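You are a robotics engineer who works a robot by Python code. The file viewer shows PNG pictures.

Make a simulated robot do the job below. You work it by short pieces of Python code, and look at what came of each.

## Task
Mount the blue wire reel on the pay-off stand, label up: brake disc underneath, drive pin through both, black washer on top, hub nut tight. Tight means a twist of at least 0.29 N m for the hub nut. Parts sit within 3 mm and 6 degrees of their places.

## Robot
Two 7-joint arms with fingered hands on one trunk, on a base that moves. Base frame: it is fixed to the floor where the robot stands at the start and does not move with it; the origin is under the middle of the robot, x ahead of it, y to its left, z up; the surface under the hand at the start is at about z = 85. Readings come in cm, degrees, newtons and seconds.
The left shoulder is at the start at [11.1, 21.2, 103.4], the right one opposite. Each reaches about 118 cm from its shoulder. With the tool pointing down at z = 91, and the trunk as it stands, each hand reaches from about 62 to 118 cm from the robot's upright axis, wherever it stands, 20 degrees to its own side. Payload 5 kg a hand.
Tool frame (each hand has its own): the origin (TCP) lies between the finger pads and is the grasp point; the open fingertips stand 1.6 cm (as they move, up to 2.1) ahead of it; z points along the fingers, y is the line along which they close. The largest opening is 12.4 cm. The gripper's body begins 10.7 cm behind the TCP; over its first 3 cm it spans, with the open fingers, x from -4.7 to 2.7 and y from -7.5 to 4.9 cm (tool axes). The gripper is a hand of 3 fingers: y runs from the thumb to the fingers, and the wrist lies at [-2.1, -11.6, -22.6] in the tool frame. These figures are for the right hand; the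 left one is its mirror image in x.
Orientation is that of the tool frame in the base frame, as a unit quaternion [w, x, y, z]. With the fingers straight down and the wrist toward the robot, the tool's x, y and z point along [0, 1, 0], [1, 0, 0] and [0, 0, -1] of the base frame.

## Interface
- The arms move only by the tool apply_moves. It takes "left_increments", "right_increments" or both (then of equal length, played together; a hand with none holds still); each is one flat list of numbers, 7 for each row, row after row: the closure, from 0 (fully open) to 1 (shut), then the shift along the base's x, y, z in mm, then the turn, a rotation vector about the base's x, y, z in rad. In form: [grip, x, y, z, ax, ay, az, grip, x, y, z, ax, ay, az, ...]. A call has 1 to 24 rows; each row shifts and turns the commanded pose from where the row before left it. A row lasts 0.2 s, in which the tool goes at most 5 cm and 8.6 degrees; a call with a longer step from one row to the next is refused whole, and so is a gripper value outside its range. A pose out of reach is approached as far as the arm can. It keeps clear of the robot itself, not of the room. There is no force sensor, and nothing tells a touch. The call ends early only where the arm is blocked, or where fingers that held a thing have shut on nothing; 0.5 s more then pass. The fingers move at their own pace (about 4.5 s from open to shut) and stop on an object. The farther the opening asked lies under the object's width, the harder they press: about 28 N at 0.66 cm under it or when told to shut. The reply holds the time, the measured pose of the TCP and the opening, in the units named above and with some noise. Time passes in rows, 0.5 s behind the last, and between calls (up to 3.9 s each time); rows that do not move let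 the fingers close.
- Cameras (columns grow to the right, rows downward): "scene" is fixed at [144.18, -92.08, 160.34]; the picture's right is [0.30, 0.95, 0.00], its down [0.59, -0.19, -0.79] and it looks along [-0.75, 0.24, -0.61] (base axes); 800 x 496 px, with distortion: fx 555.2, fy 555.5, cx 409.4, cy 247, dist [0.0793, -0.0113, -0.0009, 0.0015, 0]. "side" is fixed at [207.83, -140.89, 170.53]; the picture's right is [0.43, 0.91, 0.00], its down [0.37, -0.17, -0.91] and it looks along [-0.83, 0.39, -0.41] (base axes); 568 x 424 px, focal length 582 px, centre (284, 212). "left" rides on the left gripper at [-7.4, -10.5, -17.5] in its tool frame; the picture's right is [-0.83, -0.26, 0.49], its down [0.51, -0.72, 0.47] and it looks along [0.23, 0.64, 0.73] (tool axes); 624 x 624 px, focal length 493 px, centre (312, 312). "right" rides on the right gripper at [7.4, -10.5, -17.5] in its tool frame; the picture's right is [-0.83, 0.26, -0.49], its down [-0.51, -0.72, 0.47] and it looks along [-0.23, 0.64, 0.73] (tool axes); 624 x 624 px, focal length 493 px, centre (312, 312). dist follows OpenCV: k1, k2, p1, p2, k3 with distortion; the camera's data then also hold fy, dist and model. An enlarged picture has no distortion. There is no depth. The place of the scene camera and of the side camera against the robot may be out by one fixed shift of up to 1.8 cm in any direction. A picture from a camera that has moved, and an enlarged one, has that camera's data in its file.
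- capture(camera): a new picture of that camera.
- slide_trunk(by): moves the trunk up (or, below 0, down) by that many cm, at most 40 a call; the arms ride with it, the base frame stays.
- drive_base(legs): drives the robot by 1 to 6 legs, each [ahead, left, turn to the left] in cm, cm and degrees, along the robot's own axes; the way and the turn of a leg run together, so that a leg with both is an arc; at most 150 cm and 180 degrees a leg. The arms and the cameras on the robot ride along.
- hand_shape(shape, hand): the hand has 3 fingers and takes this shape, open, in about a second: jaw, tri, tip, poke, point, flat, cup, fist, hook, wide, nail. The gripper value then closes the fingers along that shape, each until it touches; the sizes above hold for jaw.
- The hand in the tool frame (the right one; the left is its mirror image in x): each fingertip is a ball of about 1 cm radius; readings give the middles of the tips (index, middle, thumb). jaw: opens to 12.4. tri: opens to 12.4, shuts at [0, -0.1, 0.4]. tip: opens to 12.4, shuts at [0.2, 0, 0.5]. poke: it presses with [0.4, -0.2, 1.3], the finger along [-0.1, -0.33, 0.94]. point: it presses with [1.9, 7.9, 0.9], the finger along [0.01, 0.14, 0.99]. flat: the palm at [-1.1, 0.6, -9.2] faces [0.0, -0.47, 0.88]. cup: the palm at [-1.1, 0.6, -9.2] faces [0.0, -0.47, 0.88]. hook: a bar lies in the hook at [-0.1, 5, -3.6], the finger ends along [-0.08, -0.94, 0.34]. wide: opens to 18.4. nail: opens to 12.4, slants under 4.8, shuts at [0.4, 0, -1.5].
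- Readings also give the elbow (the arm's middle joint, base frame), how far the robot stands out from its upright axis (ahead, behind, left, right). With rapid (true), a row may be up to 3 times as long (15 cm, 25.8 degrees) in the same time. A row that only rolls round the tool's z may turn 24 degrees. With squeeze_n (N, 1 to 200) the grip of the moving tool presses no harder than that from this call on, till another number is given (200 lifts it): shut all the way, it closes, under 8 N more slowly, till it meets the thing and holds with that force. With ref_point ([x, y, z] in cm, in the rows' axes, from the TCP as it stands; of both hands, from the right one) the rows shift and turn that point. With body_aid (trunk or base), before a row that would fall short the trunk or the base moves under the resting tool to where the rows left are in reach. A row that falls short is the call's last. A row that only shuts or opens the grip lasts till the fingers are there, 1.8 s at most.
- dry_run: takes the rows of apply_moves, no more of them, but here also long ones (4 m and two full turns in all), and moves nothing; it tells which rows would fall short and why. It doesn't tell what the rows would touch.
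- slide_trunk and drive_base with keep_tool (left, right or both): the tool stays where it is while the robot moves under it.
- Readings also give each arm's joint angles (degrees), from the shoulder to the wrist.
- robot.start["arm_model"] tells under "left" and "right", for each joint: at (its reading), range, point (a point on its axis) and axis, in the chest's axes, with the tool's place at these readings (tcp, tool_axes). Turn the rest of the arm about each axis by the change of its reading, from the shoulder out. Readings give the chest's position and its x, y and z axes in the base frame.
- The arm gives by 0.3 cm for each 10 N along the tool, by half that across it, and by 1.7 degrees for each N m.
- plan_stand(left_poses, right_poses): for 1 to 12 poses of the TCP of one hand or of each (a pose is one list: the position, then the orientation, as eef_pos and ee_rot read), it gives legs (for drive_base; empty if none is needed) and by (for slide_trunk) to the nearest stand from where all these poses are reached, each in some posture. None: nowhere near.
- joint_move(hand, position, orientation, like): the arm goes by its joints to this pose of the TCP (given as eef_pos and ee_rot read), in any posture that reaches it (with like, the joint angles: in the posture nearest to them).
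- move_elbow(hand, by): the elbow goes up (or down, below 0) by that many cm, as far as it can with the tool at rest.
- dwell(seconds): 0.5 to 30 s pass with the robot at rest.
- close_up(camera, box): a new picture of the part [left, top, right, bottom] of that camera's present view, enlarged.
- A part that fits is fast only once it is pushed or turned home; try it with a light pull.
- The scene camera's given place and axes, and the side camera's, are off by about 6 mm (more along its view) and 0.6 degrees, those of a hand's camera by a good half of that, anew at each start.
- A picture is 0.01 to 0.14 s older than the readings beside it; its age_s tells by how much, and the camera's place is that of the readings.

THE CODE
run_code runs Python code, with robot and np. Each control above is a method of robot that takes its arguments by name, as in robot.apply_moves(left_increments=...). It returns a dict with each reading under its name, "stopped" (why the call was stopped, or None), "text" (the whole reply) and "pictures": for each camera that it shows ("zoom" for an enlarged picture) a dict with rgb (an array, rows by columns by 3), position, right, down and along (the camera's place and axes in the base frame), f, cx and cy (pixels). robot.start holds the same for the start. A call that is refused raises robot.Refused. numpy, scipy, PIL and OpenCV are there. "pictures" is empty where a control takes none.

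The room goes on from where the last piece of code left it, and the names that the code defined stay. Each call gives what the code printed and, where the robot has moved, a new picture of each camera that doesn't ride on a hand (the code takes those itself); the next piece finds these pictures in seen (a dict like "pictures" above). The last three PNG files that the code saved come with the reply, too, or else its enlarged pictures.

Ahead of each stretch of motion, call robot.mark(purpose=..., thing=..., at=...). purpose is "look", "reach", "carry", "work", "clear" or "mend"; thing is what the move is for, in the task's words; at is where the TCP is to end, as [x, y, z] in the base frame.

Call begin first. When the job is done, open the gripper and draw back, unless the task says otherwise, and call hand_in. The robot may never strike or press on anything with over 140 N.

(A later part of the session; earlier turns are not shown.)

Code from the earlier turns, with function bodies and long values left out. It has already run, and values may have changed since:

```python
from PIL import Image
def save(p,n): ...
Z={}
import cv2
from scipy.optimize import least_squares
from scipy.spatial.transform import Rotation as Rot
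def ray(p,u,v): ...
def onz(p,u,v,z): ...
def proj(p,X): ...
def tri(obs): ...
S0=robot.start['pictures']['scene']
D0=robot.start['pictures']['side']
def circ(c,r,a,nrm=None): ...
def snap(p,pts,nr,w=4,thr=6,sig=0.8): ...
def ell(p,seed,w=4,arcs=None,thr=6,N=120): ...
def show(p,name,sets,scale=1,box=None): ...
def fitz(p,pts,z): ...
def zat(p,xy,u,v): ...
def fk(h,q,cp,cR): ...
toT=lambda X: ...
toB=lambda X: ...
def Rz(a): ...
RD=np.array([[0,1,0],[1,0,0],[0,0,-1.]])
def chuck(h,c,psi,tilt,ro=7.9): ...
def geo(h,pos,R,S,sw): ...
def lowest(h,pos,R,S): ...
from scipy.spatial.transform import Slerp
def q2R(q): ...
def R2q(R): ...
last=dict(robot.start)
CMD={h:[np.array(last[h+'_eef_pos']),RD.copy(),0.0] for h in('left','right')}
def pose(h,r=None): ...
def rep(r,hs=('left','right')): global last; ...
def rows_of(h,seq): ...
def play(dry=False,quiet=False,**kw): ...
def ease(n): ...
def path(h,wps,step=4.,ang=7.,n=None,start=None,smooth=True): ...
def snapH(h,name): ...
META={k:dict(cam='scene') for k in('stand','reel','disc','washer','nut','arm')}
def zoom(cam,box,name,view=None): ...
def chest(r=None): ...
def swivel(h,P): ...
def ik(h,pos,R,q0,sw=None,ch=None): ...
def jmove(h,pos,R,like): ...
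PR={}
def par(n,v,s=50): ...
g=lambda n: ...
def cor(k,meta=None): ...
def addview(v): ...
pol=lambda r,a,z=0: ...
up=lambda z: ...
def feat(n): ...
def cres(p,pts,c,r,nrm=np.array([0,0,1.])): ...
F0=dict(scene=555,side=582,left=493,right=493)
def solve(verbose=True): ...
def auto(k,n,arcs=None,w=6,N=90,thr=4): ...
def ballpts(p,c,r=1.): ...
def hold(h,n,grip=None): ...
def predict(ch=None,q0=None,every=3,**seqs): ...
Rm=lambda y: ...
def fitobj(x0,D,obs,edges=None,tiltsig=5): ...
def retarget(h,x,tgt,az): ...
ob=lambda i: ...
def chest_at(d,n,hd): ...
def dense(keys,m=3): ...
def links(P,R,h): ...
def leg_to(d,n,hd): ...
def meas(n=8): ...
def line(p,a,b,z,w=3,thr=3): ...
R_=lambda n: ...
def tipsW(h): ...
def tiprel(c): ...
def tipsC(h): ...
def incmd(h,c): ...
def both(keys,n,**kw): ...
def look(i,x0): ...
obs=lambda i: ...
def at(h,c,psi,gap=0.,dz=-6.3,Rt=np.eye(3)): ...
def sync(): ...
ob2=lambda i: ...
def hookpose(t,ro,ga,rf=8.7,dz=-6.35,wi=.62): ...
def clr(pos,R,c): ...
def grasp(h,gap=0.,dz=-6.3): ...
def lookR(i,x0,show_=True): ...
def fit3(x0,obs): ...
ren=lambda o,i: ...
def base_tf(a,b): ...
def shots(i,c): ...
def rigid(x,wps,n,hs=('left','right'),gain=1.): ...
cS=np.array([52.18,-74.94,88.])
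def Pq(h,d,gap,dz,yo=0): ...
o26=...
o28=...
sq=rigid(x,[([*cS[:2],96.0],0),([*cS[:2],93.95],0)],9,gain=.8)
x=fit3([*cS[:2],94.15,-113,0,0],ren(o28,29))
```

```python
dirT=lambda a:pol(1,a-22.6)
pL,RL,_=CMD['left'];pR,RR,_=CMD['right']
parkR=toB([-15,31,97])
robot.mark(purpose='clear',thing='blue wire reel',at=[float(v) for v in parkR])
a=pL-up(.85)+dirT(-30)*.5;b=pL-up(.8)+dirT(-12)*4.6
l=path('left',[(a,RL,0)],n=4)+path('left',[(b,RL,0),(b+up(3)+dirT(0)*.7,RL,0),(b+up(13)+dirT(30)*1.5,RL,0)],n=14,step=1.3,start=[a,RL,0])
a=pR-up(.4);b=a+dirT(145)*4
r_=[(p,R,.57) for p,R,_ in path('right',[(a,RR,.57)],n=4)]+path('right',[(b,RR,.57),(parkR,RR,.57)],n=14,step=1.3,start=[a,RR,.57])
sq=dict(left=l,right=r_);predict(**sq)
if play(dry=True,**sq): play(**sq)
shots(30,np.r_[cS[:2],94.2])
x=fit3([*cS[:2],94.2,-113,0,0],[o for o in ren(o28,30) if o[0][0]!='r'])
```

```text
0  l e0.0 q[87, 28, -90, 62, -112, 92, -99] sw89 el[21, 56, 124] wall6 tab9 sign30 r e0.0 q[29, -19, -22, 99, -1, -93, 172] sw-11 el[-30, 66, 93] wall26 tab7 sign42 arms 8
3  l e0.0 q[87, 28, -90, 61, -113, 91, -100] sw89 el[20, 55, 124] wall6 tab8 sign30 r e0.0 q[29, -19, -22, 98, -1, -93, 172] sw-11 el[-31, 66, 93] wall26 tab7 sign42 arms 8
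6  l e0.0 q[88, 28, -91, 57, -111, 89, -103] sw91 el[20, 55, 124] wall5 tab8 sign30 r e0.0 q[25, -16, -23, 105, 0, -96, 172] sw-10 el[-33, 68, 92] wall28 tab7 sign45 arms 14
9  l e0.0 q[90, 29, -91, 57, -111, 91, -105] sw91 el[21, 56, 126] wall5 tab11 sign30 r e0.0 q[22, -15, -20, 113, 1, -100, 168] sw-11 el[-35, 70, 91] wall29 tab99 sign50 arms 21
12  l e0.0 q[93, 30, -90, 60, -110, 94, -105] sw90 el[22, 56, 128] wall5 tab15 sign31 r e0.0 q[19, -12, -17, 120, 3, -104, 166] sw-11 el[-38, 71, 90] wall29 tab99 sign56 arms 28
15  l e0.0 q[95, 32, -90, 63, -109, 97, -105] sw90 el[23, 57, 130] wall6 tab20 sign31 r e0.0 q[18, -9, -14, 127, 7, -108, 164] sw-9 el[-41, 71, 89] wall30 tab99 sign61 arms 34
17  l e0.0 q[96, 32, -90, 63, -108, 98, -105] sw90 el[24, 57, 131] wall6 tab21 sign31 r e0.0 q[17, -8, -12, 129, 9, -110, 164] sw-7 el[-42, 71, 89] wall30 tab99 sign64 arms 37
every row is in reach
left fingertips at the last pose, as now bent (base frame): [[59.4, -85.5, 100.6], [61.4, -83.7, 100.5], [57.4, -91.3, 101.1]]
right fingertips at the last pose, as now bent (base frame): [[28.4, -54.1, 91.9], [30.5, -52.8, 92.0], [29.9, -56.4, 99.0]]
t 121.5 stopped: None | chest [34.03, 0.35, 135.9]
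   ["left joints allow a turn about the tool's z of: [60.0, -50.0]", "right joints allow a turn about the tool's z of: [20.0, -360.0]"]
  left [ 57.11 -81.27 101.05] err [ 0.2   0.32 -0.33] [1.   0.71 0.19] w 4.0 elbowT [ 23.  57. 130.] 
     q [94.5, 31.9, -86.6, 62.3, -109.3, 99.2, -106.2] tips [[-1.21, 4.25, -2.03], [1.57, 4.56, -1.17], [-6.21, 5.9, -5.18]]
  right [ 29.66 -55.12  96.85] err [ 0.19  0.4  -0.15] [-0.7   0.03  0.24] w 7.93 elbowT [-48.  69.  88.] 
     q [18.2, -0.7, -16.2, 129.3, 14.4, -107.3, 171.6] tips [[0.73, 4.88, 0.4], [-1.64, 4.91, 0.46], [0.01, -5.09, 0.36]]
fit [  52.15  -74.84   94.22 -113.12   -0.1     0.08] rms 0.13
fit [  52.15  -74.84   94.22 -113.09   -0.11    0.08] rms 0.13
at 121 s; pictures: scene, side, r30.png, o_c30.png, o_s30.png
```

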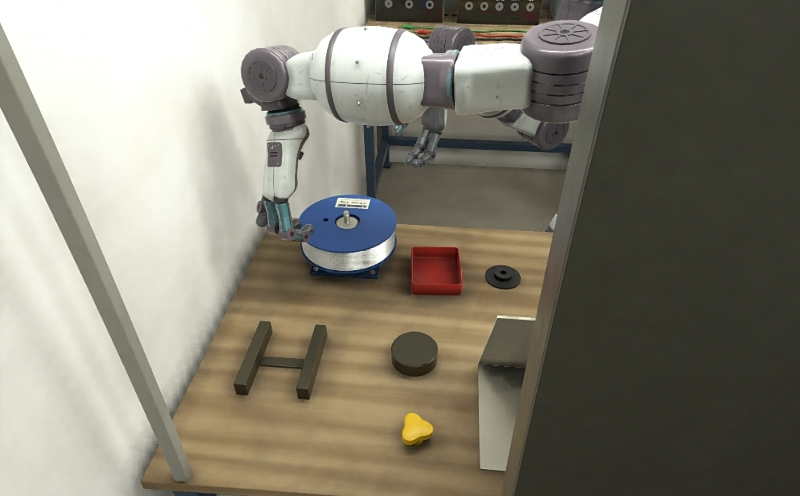

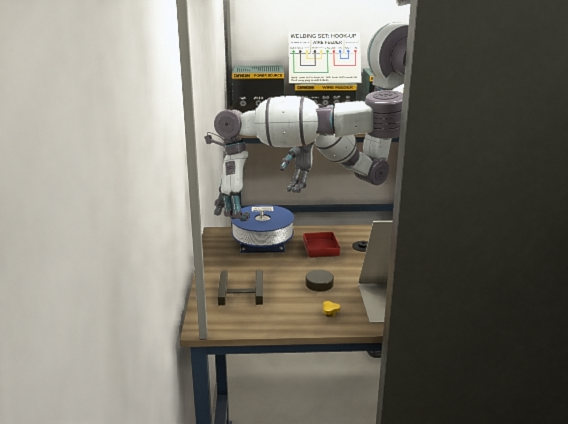

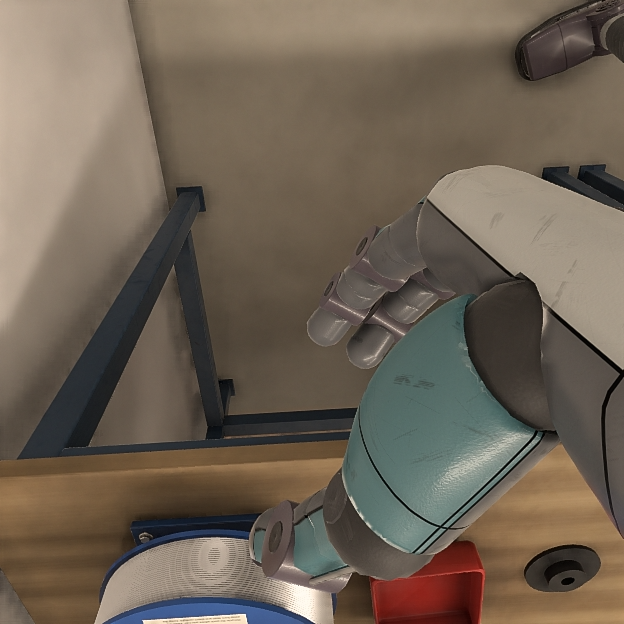

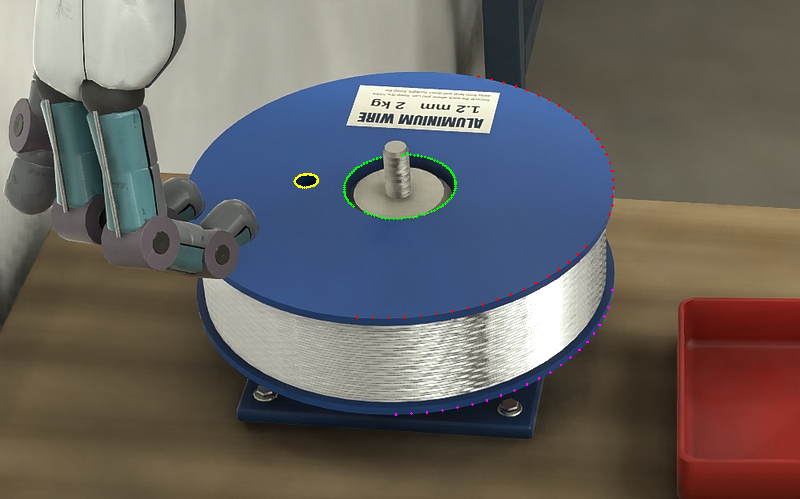

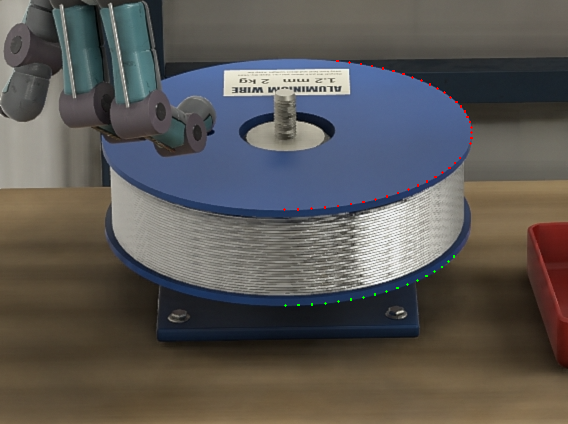

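```python
sync();cW=g('washer').copy();print(cW,g('washerD'))
robot.mark(purpose='reach',thing='black washer',at=[float(cW[0]),float(cW[1]),86.8])
r=robot.hand_shape(shape='tri',hand='left');p2_,R2_=pose('left',r);CMD['left']=[.5*(CMD['left'][0]+p2_),R2_,0.];rep(r,['left'])
YT=lambda y:Rz(y-22.6)@RD
RW=YT(-75)
seq=path('left',[(toB([19,38,101]),Slerp([0,1],Rot.from_matrix([CMD['left'][1],RW]))(.7).as_matrix(),.4),(np.r_[cW[:2],94],RW,.52),(np.r_[cW[:2],89.8],RW,.55)],step=3.5)
predict(left=seq,right=hold('right',len(seq)),every=5)
if play(dry=True,left=seq): play(left=seq)
def pics(i,c,s=1.):
    u,v=proj(cor(S0,dict(cam='scene')),c)[0];zoom('scene',[u-45*s,v-32*s,u+45*s,v+24*s],f'c{i}')
    u,v=proj(cor(D0,dict(cam='side')),c)[0];zoom('side',[u-27*s,v-24*s,u+27*s,v+16*s],f's{i}')
    zoom('left',[200,300,480,580],f'l{i}',f'l{i}')
pics(31,cW+up(1));print(tipsW('left'))
```

```text
[ 68.51 -46.83  85.44] [3.59 0.4  0.65 1.8  1.  ]
t 122.4 stopped: None | chest [34.02, 0.36, 135.9]
  left [ 57.11 -81.26 101.08] err [0.   0.   0.02] [0. 0. 0.] w 11.87 elbowT [ 23.  57. 130.] 
     q [94.5, 32.0, -86.6, 62.3, -109.3, 99.1, -106.2] tips [[-1.17, 6.93, 0.51], [1.2, 7.11, 0.52], [-0.84, -6.68, 0.36]]
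0  l e0.0 q[94, 35, -86, 69, -110, 98, -105] sw87 el[25, 59, 129] wall8 tab21 sign29 r e0.0 q[18, -1, -16, 129, 14, -107, 172] sw1 el[-48, 69, 88] wall31 tab99 sign64 arms 37
5  l e0.0 q[94, 63, -91, 112, -122, 77, -110] sw92 el[35, 80, 132] wall29 tab22 sign22 r e0.0 q[18, -1, -16, 129, 14, -107, 172] sw1 el[-48, 69, 88] wall31 tab99 sign64 arms 29
10  l e0.0 q[84, 86, -97, 133, -143, 53, -115] sw102 el[35, 99, 133] wall47 tab18 sign23 r e0.0 q[18, -1, -16, 129, 14, -107, 172] sw1 el[-48, 69, 88] wall31 tab99 sign64 arms 31
13  l e0.0 q[77, 88, -101, 133, -156, 45, -110] sw108 el[35, 101, 133] wall50 tab12 sign23 r e0.0 q[18, -1, -16, 129, 14, -107, 172] sw1 el[-48, 69, 88] wall31 tab99 sign64 arms 34
every row is in reach
left fingertips at the last pose, as now bent (base frame): [[66.4, -53.6, 89.3], [68.7, -54.1, 89.3], [68.5, -40.1, 89.4]]
t 125.7 stopped: None | chest [34.04, 0.37, 135.91]
   ["left joints allow a turn about the tool's z of: [30.0, -320.0]"]
  left [ 68.51 -46.88  89.76] err [ 0.   -0.05 -0.04] [ 0.11 -0.12  0.15] w 5.5 elbowT [ 35. 101. 132.] 
     q [70.5, 87.6, -93.7, 132.6, -155.5, 45.2, -110.2] tips [[-1.17, 3.73, 0.49], [1.24, 3.84, 0.41], [0.03, -3.86, 0.45]]
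[[ 66.87 -50.43  89.26]
 [ 69.24 -50.85  89.34]
 [ 69.04 -43.06  89.32]]
at 126 s; pictures: scene, side, c31.png, s31.png, l31.png
```

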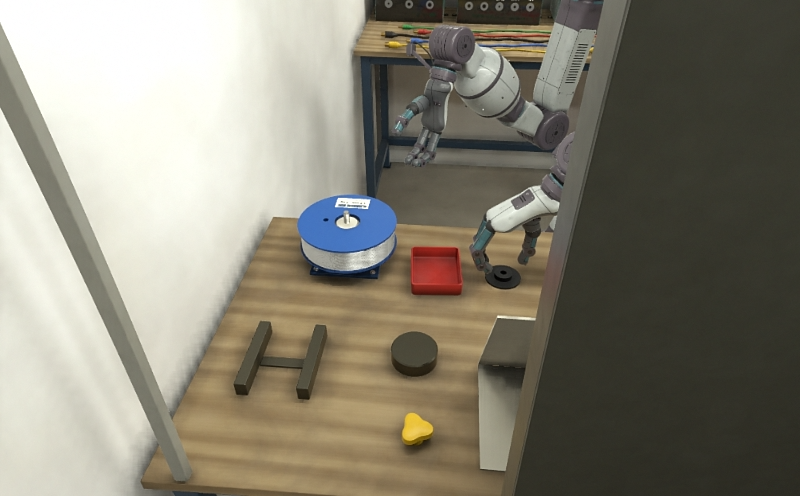

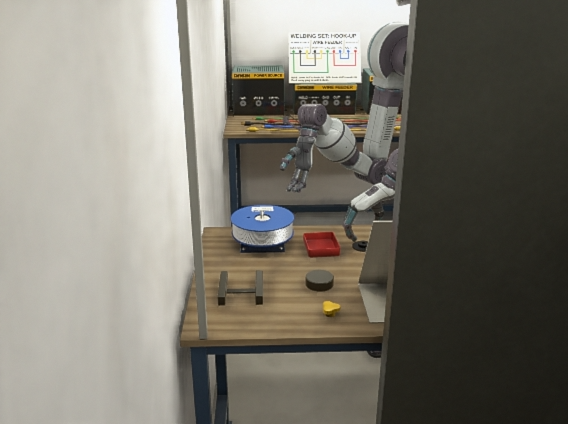

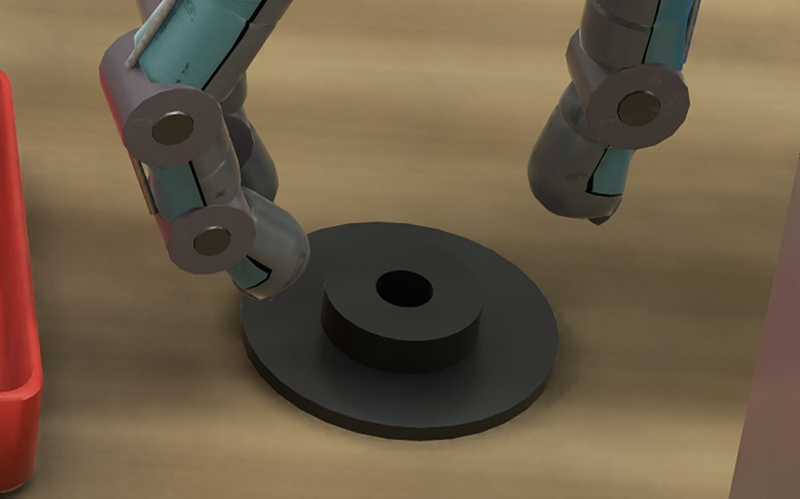

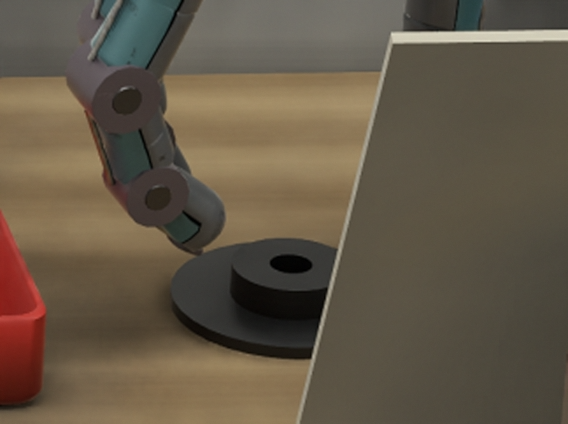

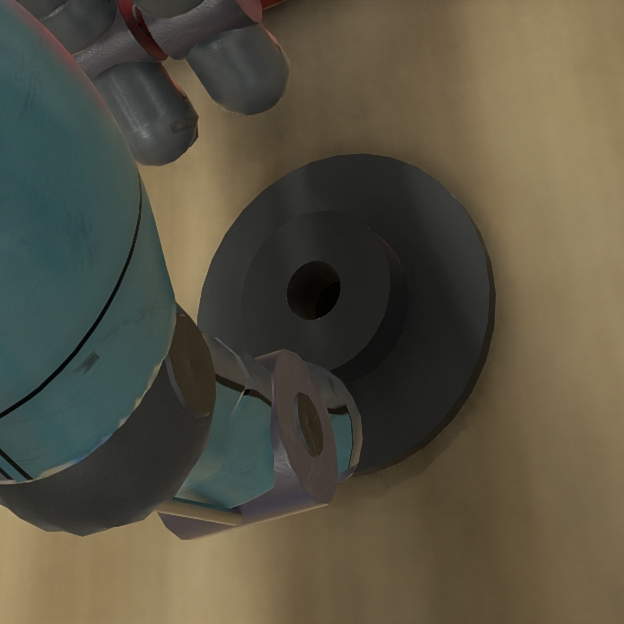

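```python
print(proj(cor('c31'),tipsW('left')),proj(cor('s31'),tipsW('left')))
addview('l31');PR['v_l31'][2]=np.array([.12]*3+[.15]*3)
pgW=np.r_[cW[:2],86.88]
play(left=path('left',[(pgW,RW,.6)],step=1.2))
play(left=hold('left',2,1.0),squeeze_n=10)
pics(32,cW+up(1));print(tipsW('left')-cW)
```

```text
[[240.36 179.6 ]
 [267.8  244.92]
 [580.6  172.57]] [[164.41 181.47]
 [193.99 212.89]
 [410.37 162.78]]
t 127.0 stopped: None | chest [34.03, 0.36, 135.9]
   ["left joints allow a turn about the tool's z of: [20.0, -310.0]"]
  left [ 68.53 -46.94  87.02] err [ 0.02 -0.11  0.14] [ 0.11 -0.12  0.15] w 5.05 elbowT [ 35. 100. 131.] 
     q [68.1, 85.7, -94.6, 130.6, -160.0, 44.2, -107.0] tips [[-1.17, 3.41, 0.44], [1.16, 3.36, 0.57], [0.03, -3.5, 0.36]]
t 129.2 stopped: None | chest [34.01, 0.36, 135.9]
   ["left joints allow a turn about the tool's z of: [20.0, -310.0]"]
  left [ 68.42 -46.92  86.94] err [-0.09 -0.09  0.06] [ 0.11 -0.12  0.15] w 3.19 elbowT [ 35. 100. 131.] 
     q [68.1, 85.7, -94.6, 130.5, -159.9, 44.1, -107.1] tips [[-1.1, 2.6, 0.45], [1.12, 2.41, 0.49], [-0.18, -2.35, 0.32]]
[[-1.52 -2.52  1.04]
 [ 0.71 -2.62  1.01]
 [ 0.04  2.27  1.18]]
at 129 s; pictures: scene, side, c32.png, s32.png, l32.png
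```

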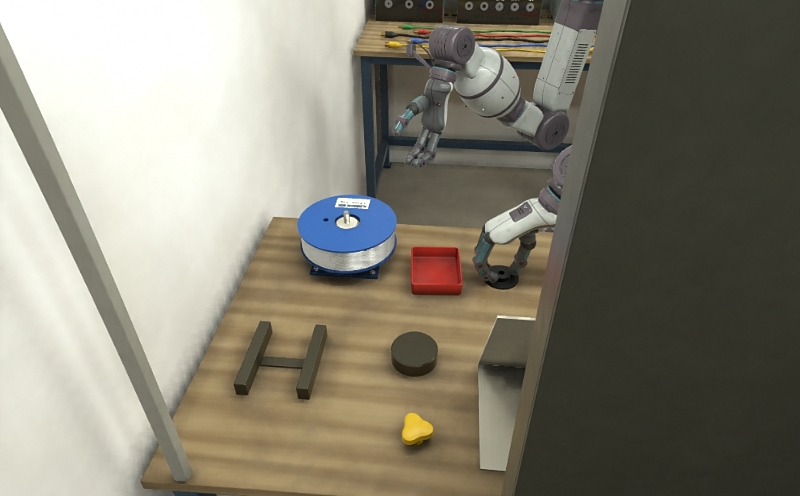

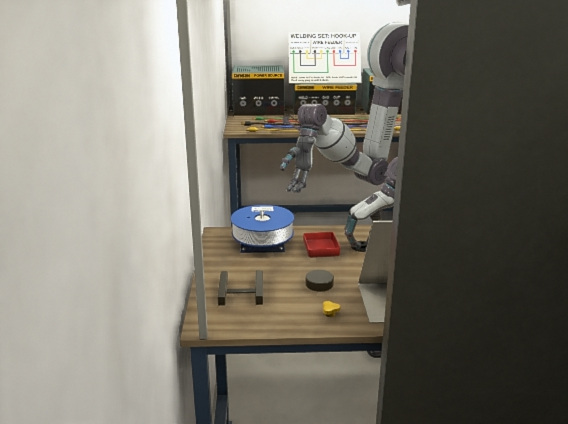

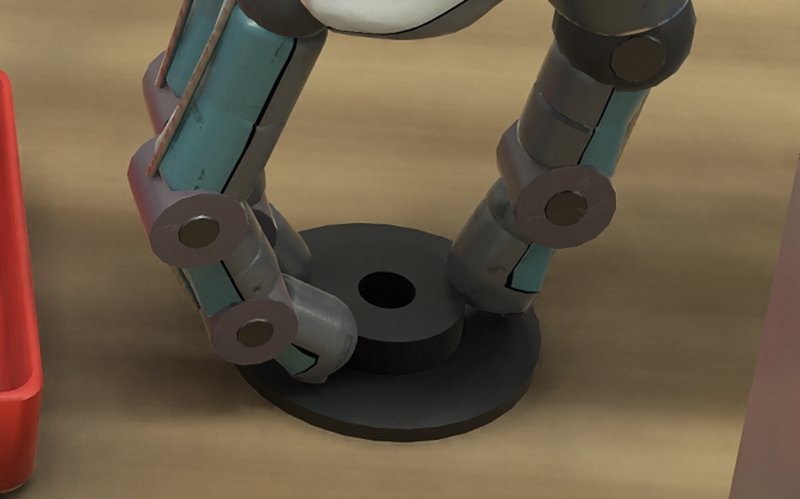

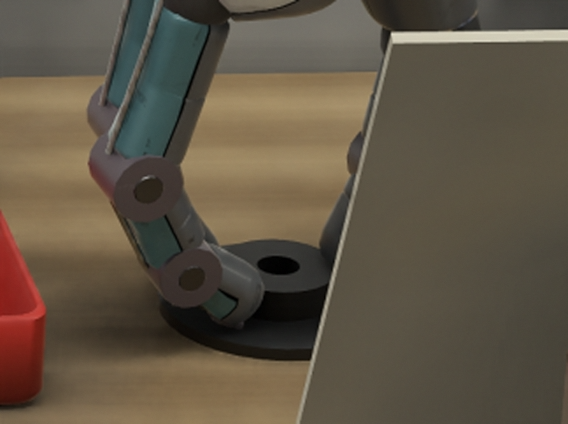

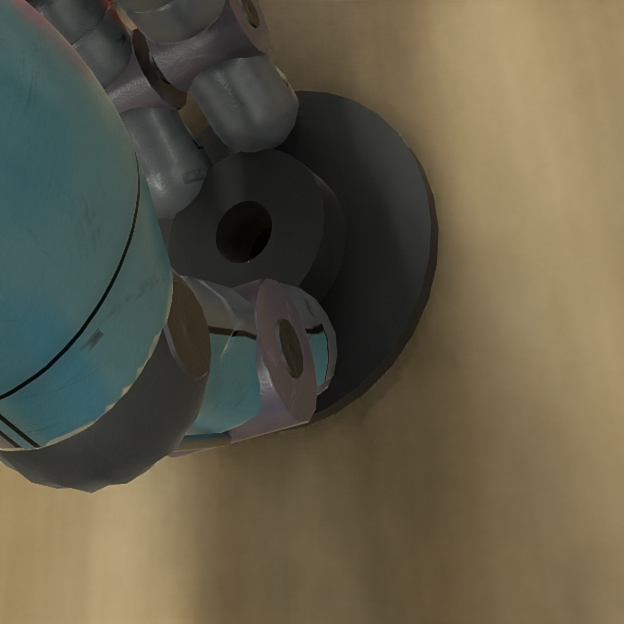

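```python
robot.mark(purpose='carry',thing='black washer',at=[float(cS[0]),float(cS[1]),96.0])
play(left=[(pgW-up(z),RW,1) for z in(.3,.6,.65,.3,-.2,-.9,-1.6,-2.0)])
pics(33,cW+up(3));print(tipsW('left')-cW)
```

```text
t 131.2 stopped: None | chest [34.02, 0.35, 135.9]
   ["left joints allow a turn about the tool's z of: [30.0, -320.0]"]
  left [ 68.43 -46.86  89.03] err [-0.08 -0.03  0.15] [ 0.11 -0.12  0.15] w 3.19 elbowT [ 35. 101. 132.] 
     q [68.9, 87.1, -93.0, 132.2, -156.9, 45.1, -109.2] tips [[-1.24, 2.75, 0.35], [1.35, 2.35, 0.51], [-0.02, -2.48, 0.29]]
[[-1.66 -2.59  3.23]
 [ 0.96 -2.53  3.08]
 [ 0.22  2.43  3.3 ]]
at 131 s; pictures: scene, side, c33.png, s33.png, l33.png
```

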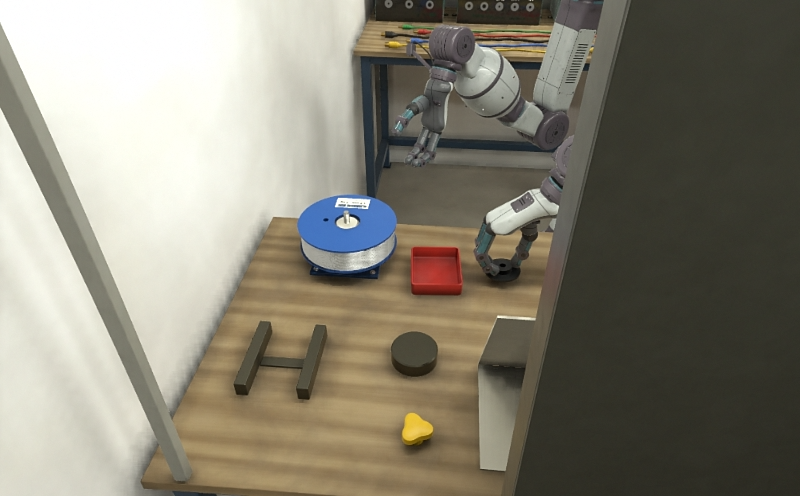

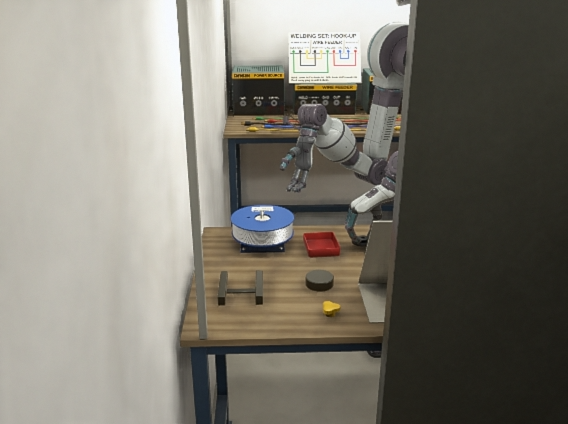

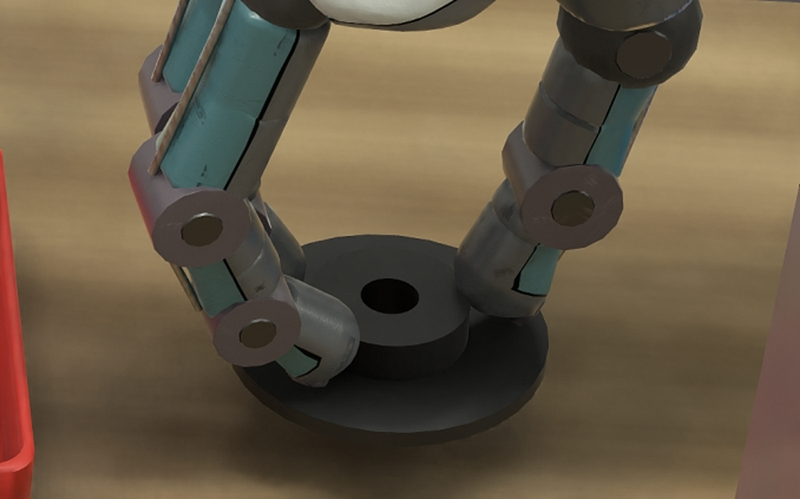

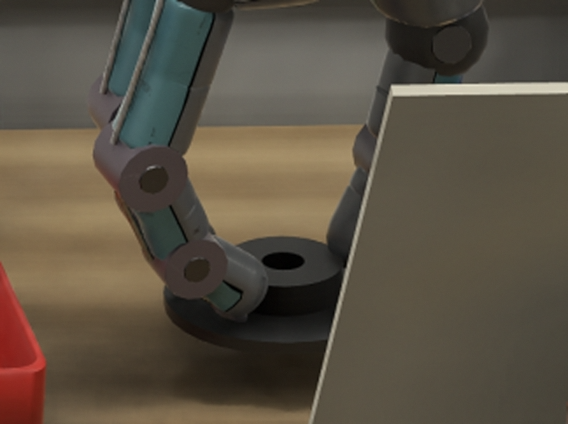

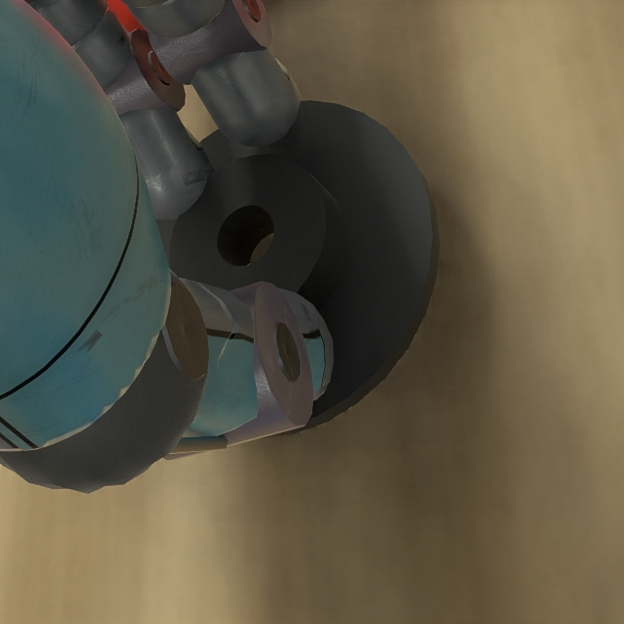

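```python
def fitW(x0,obs,tiltsig=6):
    D=g('washerD')
    def F(x,n):
        Rt=Rot.from_rotvec(np.radians([x[3],x[4],0])).as_matrix()
        off,r=dict(top=(0,D[0]),bot=(-D[1],D[0]),hole=(D[4],D[2]),boss=(D[4],D[3]))[n];return x[:3]+Rt@up(off),r,Rt
    x=np.array(x0,float);C={k:cor(k) for k,_,_ in obs}
    for w in(14,8,4,2):
        ED=[]
        for k,n,arcs in obs:
            c,r,Rt=F(x,n);a=np.linspace(0,2*np.pi,40 if n=='hole' else 90,endpoint=False)
            q=proj(C[k],circ([0,0,0],r,a)@Rt.T+c);t=np.roll(q,-1,0)-np.roll(q,1,0);nr=np.c_[t[:,1],-t[:,0]];nr/=np.linalg.norm(nr,axis=1)[:,None]
            if arcs:
                d=q-q.mean(0);ia=np.degrees(np.arctan2(d[:,1],d[:,0]))%360;m=np.zeros(len(q),bool)
                for lo,hi in arcs: m|=((ia-lo)%360)<=((hi-lo)%360)
                q=q[m];nr=nr[m]
            pts=snap(Z[k],q,nr,w=w,thr=4)
            if len(pts): ED.append((k,n,pts))
        def f(x): return np.concatenate([cres(C[k],pts,*F(x,n)[:2],F(x,n)[2][:,2])/(C[k]['f']/F0[META[k]['cam']])/.15 for k,n,pts in ED]+[x[3:]/tiltsig,(x[:3]-x0[:3])/.5])
        r=least_squares(f,x,loss='cauchy',f_scale=3);x=r.x
    for k in C: show(Z[k],'o_'+k+'.png',[p for a,n,p in ED if a==k])
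    print('fitW',x,np.median(np.abs(r.fun)).round(2));return x
def inhand(i,r,x0):
    k=f'l{i}';x=fitW(x0,[(k,'hole',None),(k,'top',[(275,315)]),(k,'bot',[(350,70)])]);p,R=pose('left',r) if r else None
    print('   in tool',(x[:3]-p)@R);return x
r33=last;x33=inhand(33,r33,[cW[0],cW[1]-.3,87.4,0,0])
play(left=hold('left',8,1.0),squeeze_n=6)
pics(34,cW+up(3));x34=inhand(34,last,x33)
Image.fromarray(np.hstack([Z[k]['rgb'][50:460,130:460] for k in('l32','l33','l34')])).point(lambda v:min(255,v*2)).save('cmp.png')
```

```text
fitW [ 68.27 -46.57  88.54   1.73   4.34] 0.72
   in tool [-0.2  -0.26  0.49]
t 132.1 stopped: stopped in row 4 (left hand): the held thing left the tool; the commanded pose is now the measured one | chest [34.03, 0.35, 135.9]
   ["left joints allow a turn about the tool's z of: [30.0, -320.0]", 'stopped in row 4 (left hand): the held thing left the tool; the commanded pose is now the measured one']
  left [ 68.43 -46.85  89.  ] err [-0.08 -0.02  0.12] [ 0.22 -0.13  0.15] w 1.83 elbowT [ 35. 101. 132.] 
     q [68.8, 87.0, -93.0, 132.2, -156.8, 45.1, -109.2] tips [[-1.26, 2.3, 0.46], [1.36, 1.43, 0.51], [-0.06, -1.97, 0.34]]
fitW [ 68.53 -46.5   88.26   9.79  -3.47] 0.58
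   in tool [ 0.05 -0.36  0.74]
at 133 s; pictures: scene, side, l34.png, o_l34.png, cmp.png
```

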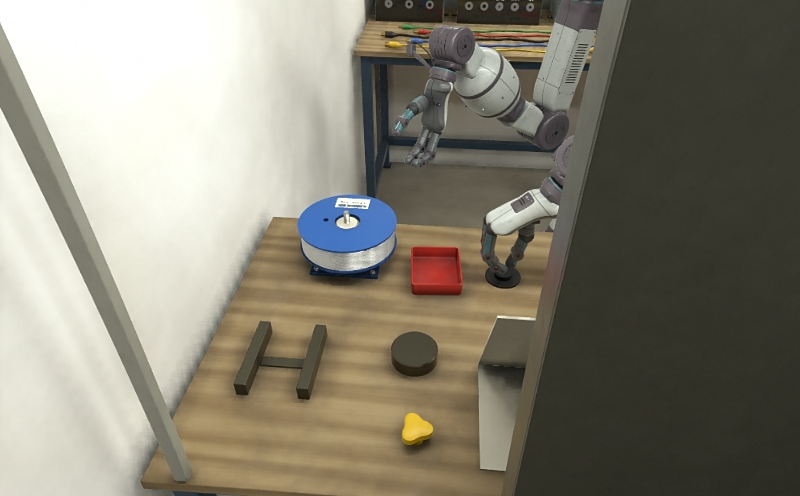

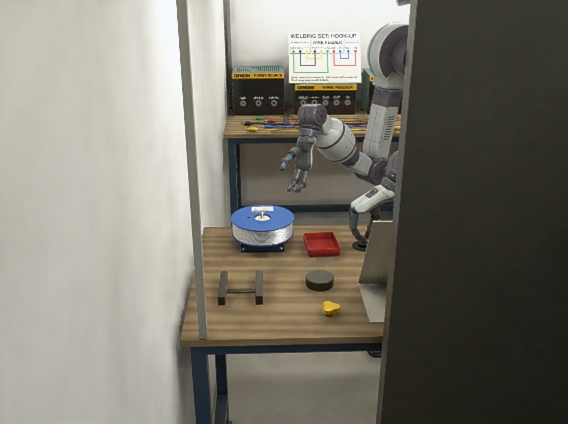

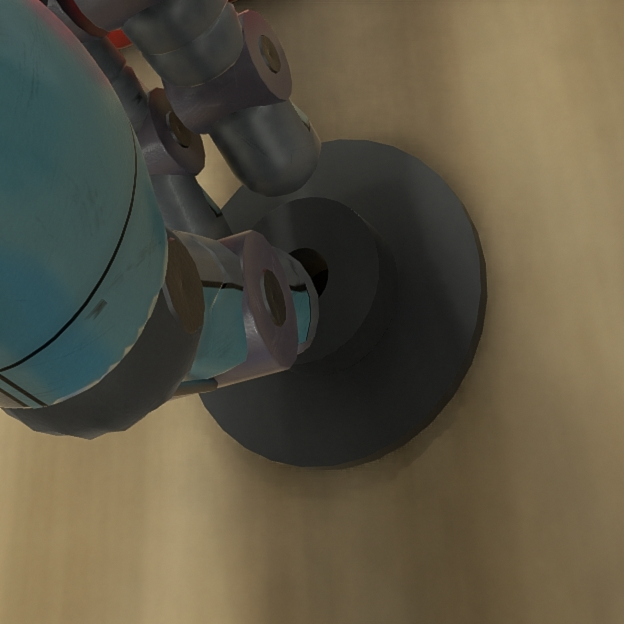

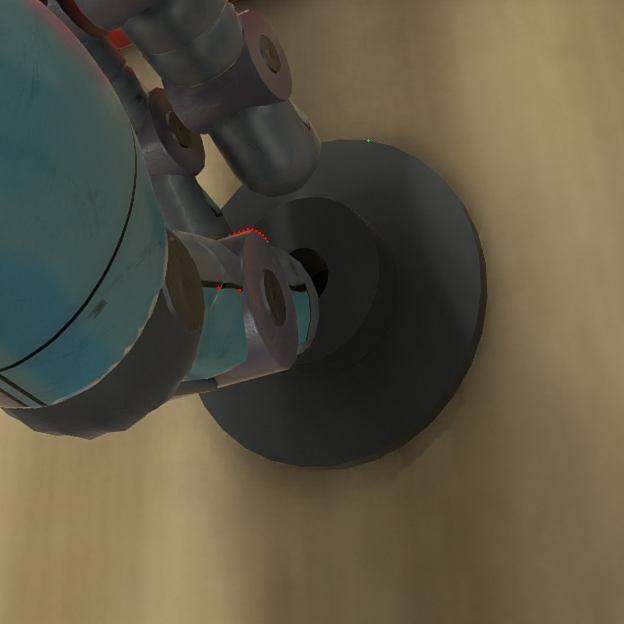

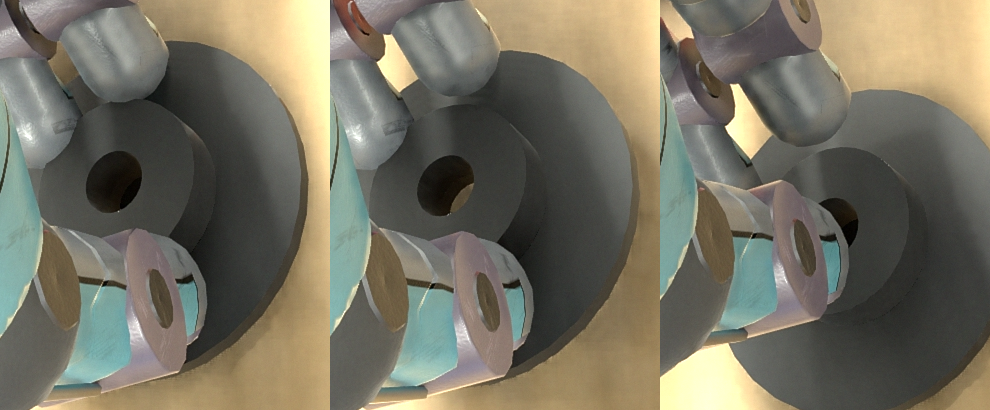

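```python
sync();CMD['left'][2]=.55
robot.mark(purpose='mend',thing='black washer',at=[float(cW[0]),float(cW[1]),85.8])
play(left=path('left',[(np.r_[cW[:2],90.6],RW,.55)],n=3,start=[*CMD['left'][:2],.55]),quiet=True)
r=robot.hand_shape(shape='nail',hand='left');rep(r,['left'])
play(left=[(CMD['left'][0],RW,.635)]*2)
pics(35,cW+up(2.5));print(tipsW('left')-cW)
xw=fitW([*cW,0,0],[('c35','hole',None),('c35','top',[(300,10)]),('c35','bot',[(20,160)]),('s35','bot',[(90,170)])],tiltsig=.01)
save(Z['c35'],'c35.png');save(Z['s35'],'s35.png');save(Z['l35'],'l35.png')
```

```text
t 134.7 stopped: None | chest [34.02, 0.36, 135.9]
  left [ 68.45 -46.95  90.47] err [-0.06 -0.12 -0.13] [ 0.22 -0.13  0.15] w 11.62 elbowT [ 35. 101. 133.] 
     q [69.6, 88.2, -91.9, 133.3, -154.2, 45.7, -111.1] tips [[0.08, 7.02, 0.35], [1.23, -0.43, -5.08], [0.02, -7.19, 0.17]]
t 137.1 stopped: None | chest [34.02, 0.35, 135.9]
   ["left joints allow a turn about the tool's z of: [30.0, -320.0]"]
  left [ 68.45 -46.95  90.46] err [-0.06 -0.12 -0.14] [ 0.22 -0.13  0.15] w 4.4 elbowT [ 35. 101. 133.] 
     q [69.6, 88.2, -91.9, 133.3, -154.2, 45.7, -111.1] tips [[-0.27, 3.27, -1.47], [1.34, -0.46, -5.72], [-0.3, -3.2, -1.65]]
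[[-0.75 -3.33  6.47]
 [ 1.32  0.14 10.74]
 [ 0.06  3.09  6.68]]
fitW [ 68.35 -46.76  85.51  -0.    -0.  ] 0.09
at 137 s; pictures: scene, side, c35.png, s35.png, l35.png
```

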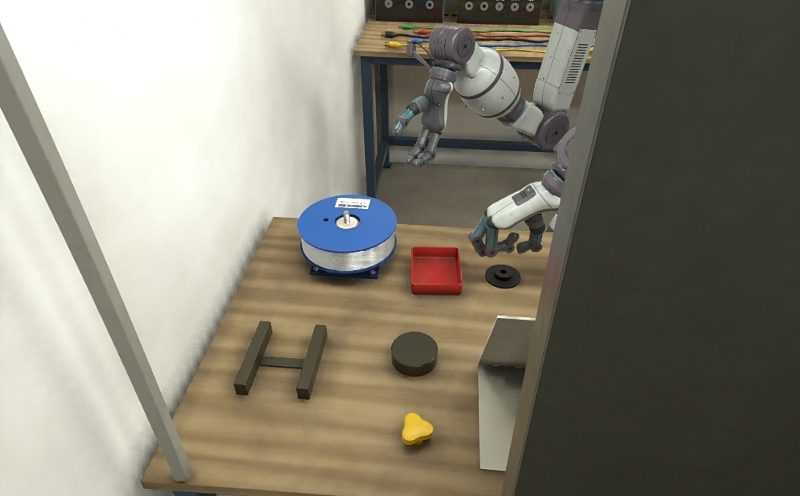

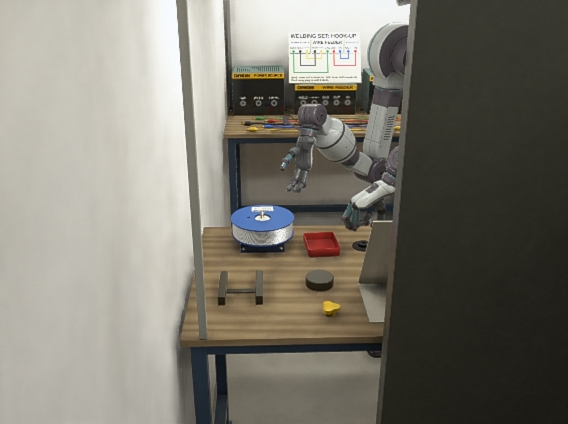

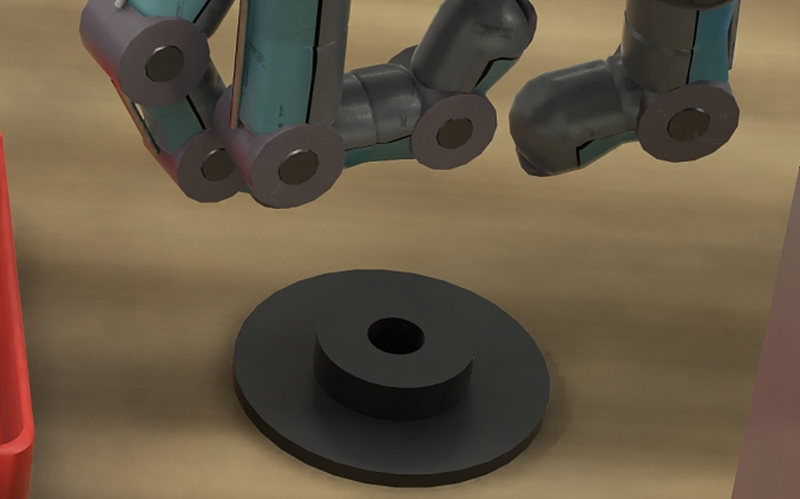

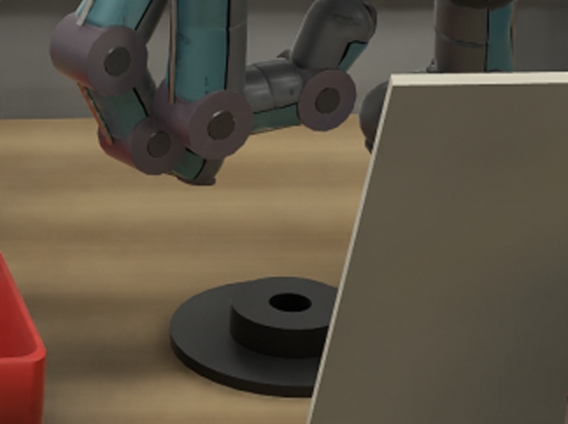

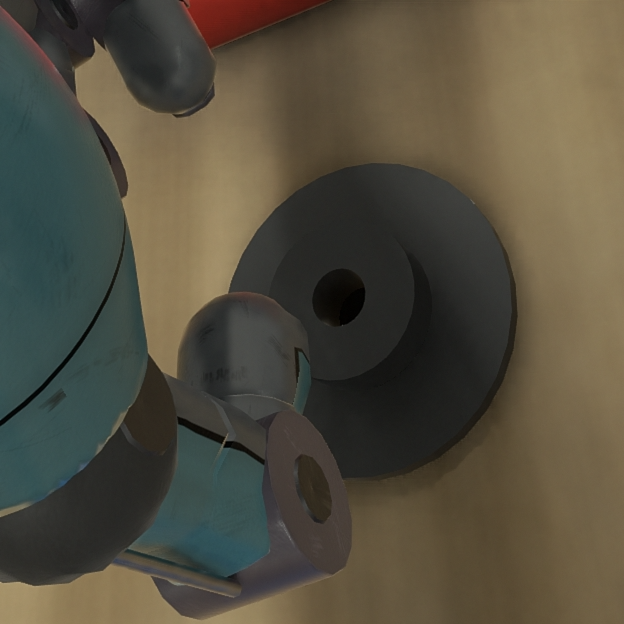

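```python
T=tipsW('left');print(proj(cor('l35'),T),proj(cor('c35'),T),proj(cor('s35'),T))
c35,l35=cor('c35'),cor('l35')
hole,e=tri([(c35,396,335.5),(l35,339,297.5)]);print('hole',hole,e)
th,e=tri([(c35,560,120),(l35,244,356)]);print('thumb',th,e,T[2])
ix,e=tri([(cor('s35'),191,157),(l35,168,68)]);print('index',ix,e,T[0])
print('mid-hole in tool',((th+ix)/2-hole)@RW)
```

```text
[[175.66  87.61]
 [ -3.77 201.62]
 [256.55 380.22]] [[270.29 161.72]
 [478.5   31.17]
 [550.78 121.29]] [[191.53 153.65]
 [335.87  28.61]
 [388.1  119.17]]
hole [ 68.25 -46.91  86.57] [0.2, 0.2]
thumb [ 68.65 -43.88  92.37] [0.26, 0.26] [ 68.56 -43.74  92.12]
index [ 67.81 -50.43  92.  ] [0.21, 0.21] [ 67.75 -50.16  91.92]
mid-hole in tool [ 0.01  0.25 -5.61]
at 137 s; pictures: none, as the robot has not moved
```

```python
RW2=RW@Rot.from_euler('x',-1.5,degrees=True).as_matrix();print((RW2@[0,-3,0])[2])
pgW=CMD['left'][0]+[0.03,0.2,-5.72]
play(left=path('left',[(pgW,RW2,.635)],step=1.4))
play(left=hold('left',2,1.0),squeeze_n=7)
pics(36,cW+up(1.5));print(tipsW('left')-cW)
```

```text
-0.07853084492361946
t 139.2 stopped: None | chest [34.04, 0.35, 135.86]
   ["left joints allow a turn about the tool's z of: [20.0, 0.0]"]
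  left [ 68.56 -46.75  84.99] err [ 0.02 -0.12  0.11] [-0.11 -0.09  0.15] w 4.41 elbowT [ 34. 101. 128.] 
     q [22.8, 83.6, -50.3, 129.3, -163.8, 43.7, -108.8] tips [[-0.27, 3.27, -1.47], [1.38, -0.42, -5.6], [-0.3, -3.2, -1.65]]
t 141.0 stopped: None | chest [34.02, 0.33, 135.86]
   ["left joints allow a turn about the tool's z of: [20.0, 0.0]"]
  left [ 68.54 -46.75  85.  ] err [ 0.   -0.12  0.12] [-0.12 -0.2   0.15] w 2.85 elbowT [ 34. 101. 128.] 
     q [23.0, 83.6, -50.5, 129.3, -163.9, 43.7, -108.7] tips [[-0.51, 2.43, -1.35], [1.3, -0.51, -6.61], [-0.24, -2.64, -1.56]]
[[-0.79 -2.22  0.97]
 [ 1.39  0.6   6.16]
 [ 0.14  2.77  1.04]]
at 141 s; pictures: scene, side, c36.png, s36.png, l36.png
```

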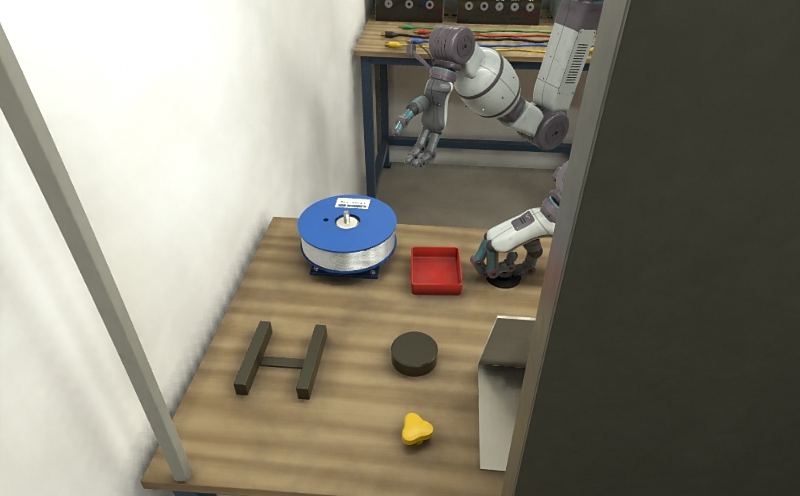

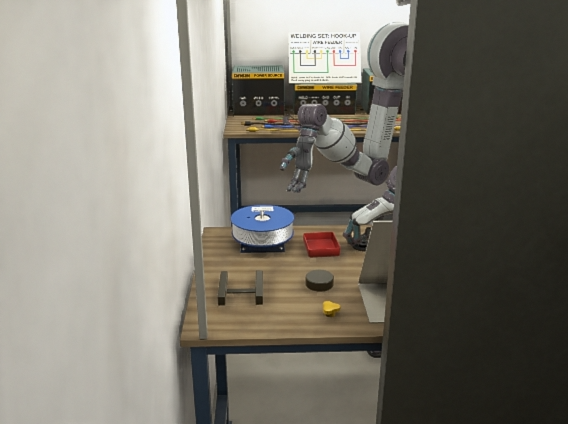

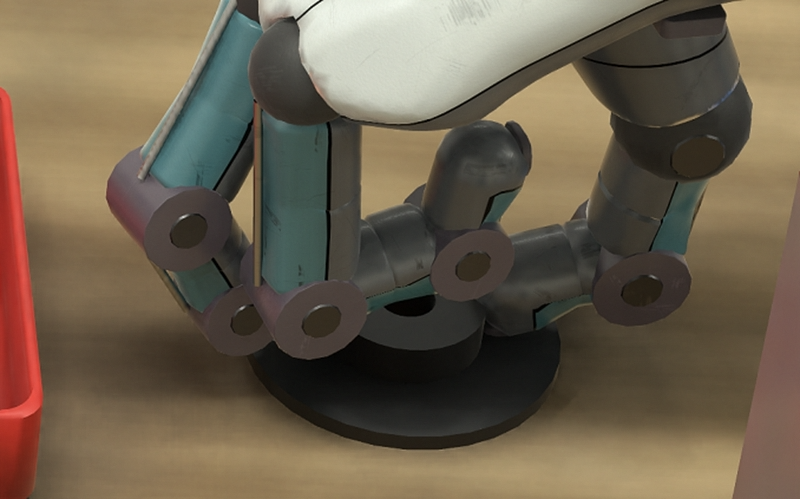

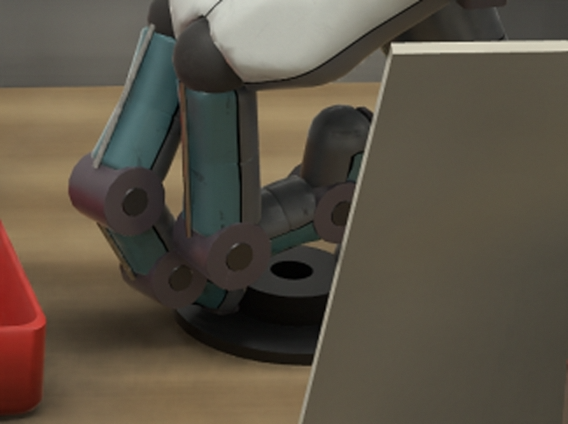

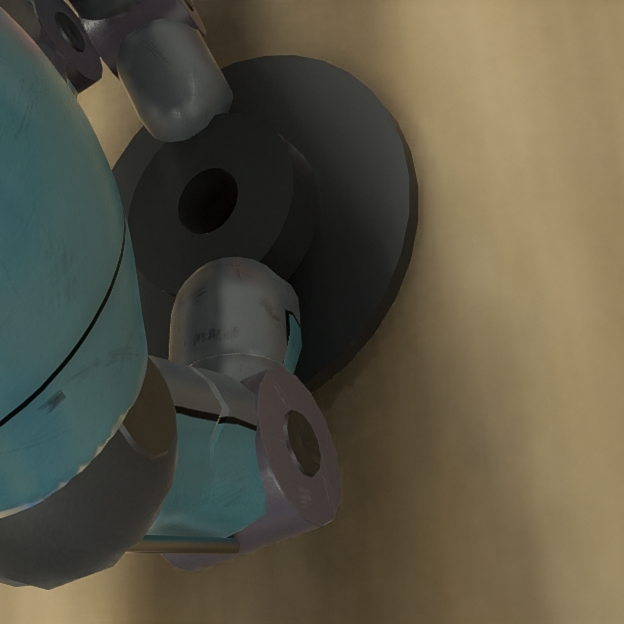

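```python
robot.mark(purpose='carry',thing='black washer',at=[float(cS[0]),float(cS[1]),94.2])
play(left=[(pgW+up(z),RW2,1) for z in(.4,1.0,1.5,1.5,1.5,1.5)])
pics(37,cW+up(3));print(tipsW('left')-cW)
def cmp(ks,box=(100,30,440,420)): Image.fromarray(np.hstack([Z[k]['rgb'][box[1]:box[3],box[0]:box[2]] for k in ks])).point(lambda v:min(255,v*2)).save('cmp.png')
cmp(['l36','l37'])
def holepx(k,c0):
    pts=ell(Z[k],[(c0[0]+30*np.cos(a),c0[1]+32*np.sin(a)) for a in np.linspace(0,6,10)],w=10,thr=3,N=50);e=cv2.fitEllipseDirect(pts.astype(np.float32));return np.round([*e[0],*e[1]],1)
print(holepx('l36',(208,200)),holepx('l37',(208,200)))
```

```text
t 142.3 stopped: None | chest [34.03, 0.31, 135.86]
   ["left joints allow a turn about the tool's z of: [20.0, -10.0]"]
  left [ 68.69 -46.73  86.29] err [ 0.15 -0.1  -0.09] [-0.12 -0.2   0.15] w 2.84 elbowT [ 34. 102. 129.] 
     q [23.5, 84.8, -49.9, 130.5, -162.4, 44.1, -109.0] tips [[-0.51, 2.43, -1.35], [1.3, -0.45, -7.06], [-0.24, -2.64, -1.56]]
[[-0.64 -2.2   2.26]
 [ 1.53  0.58  7.9 ]
 [ 0.29  2.79  2.33]]
[207.5 200.5  53.5  70.5] [208.1 200.4  51.7  70.7]
at 142 s; pictures: scene, side, s37.png, l37.png, cmp.png
```

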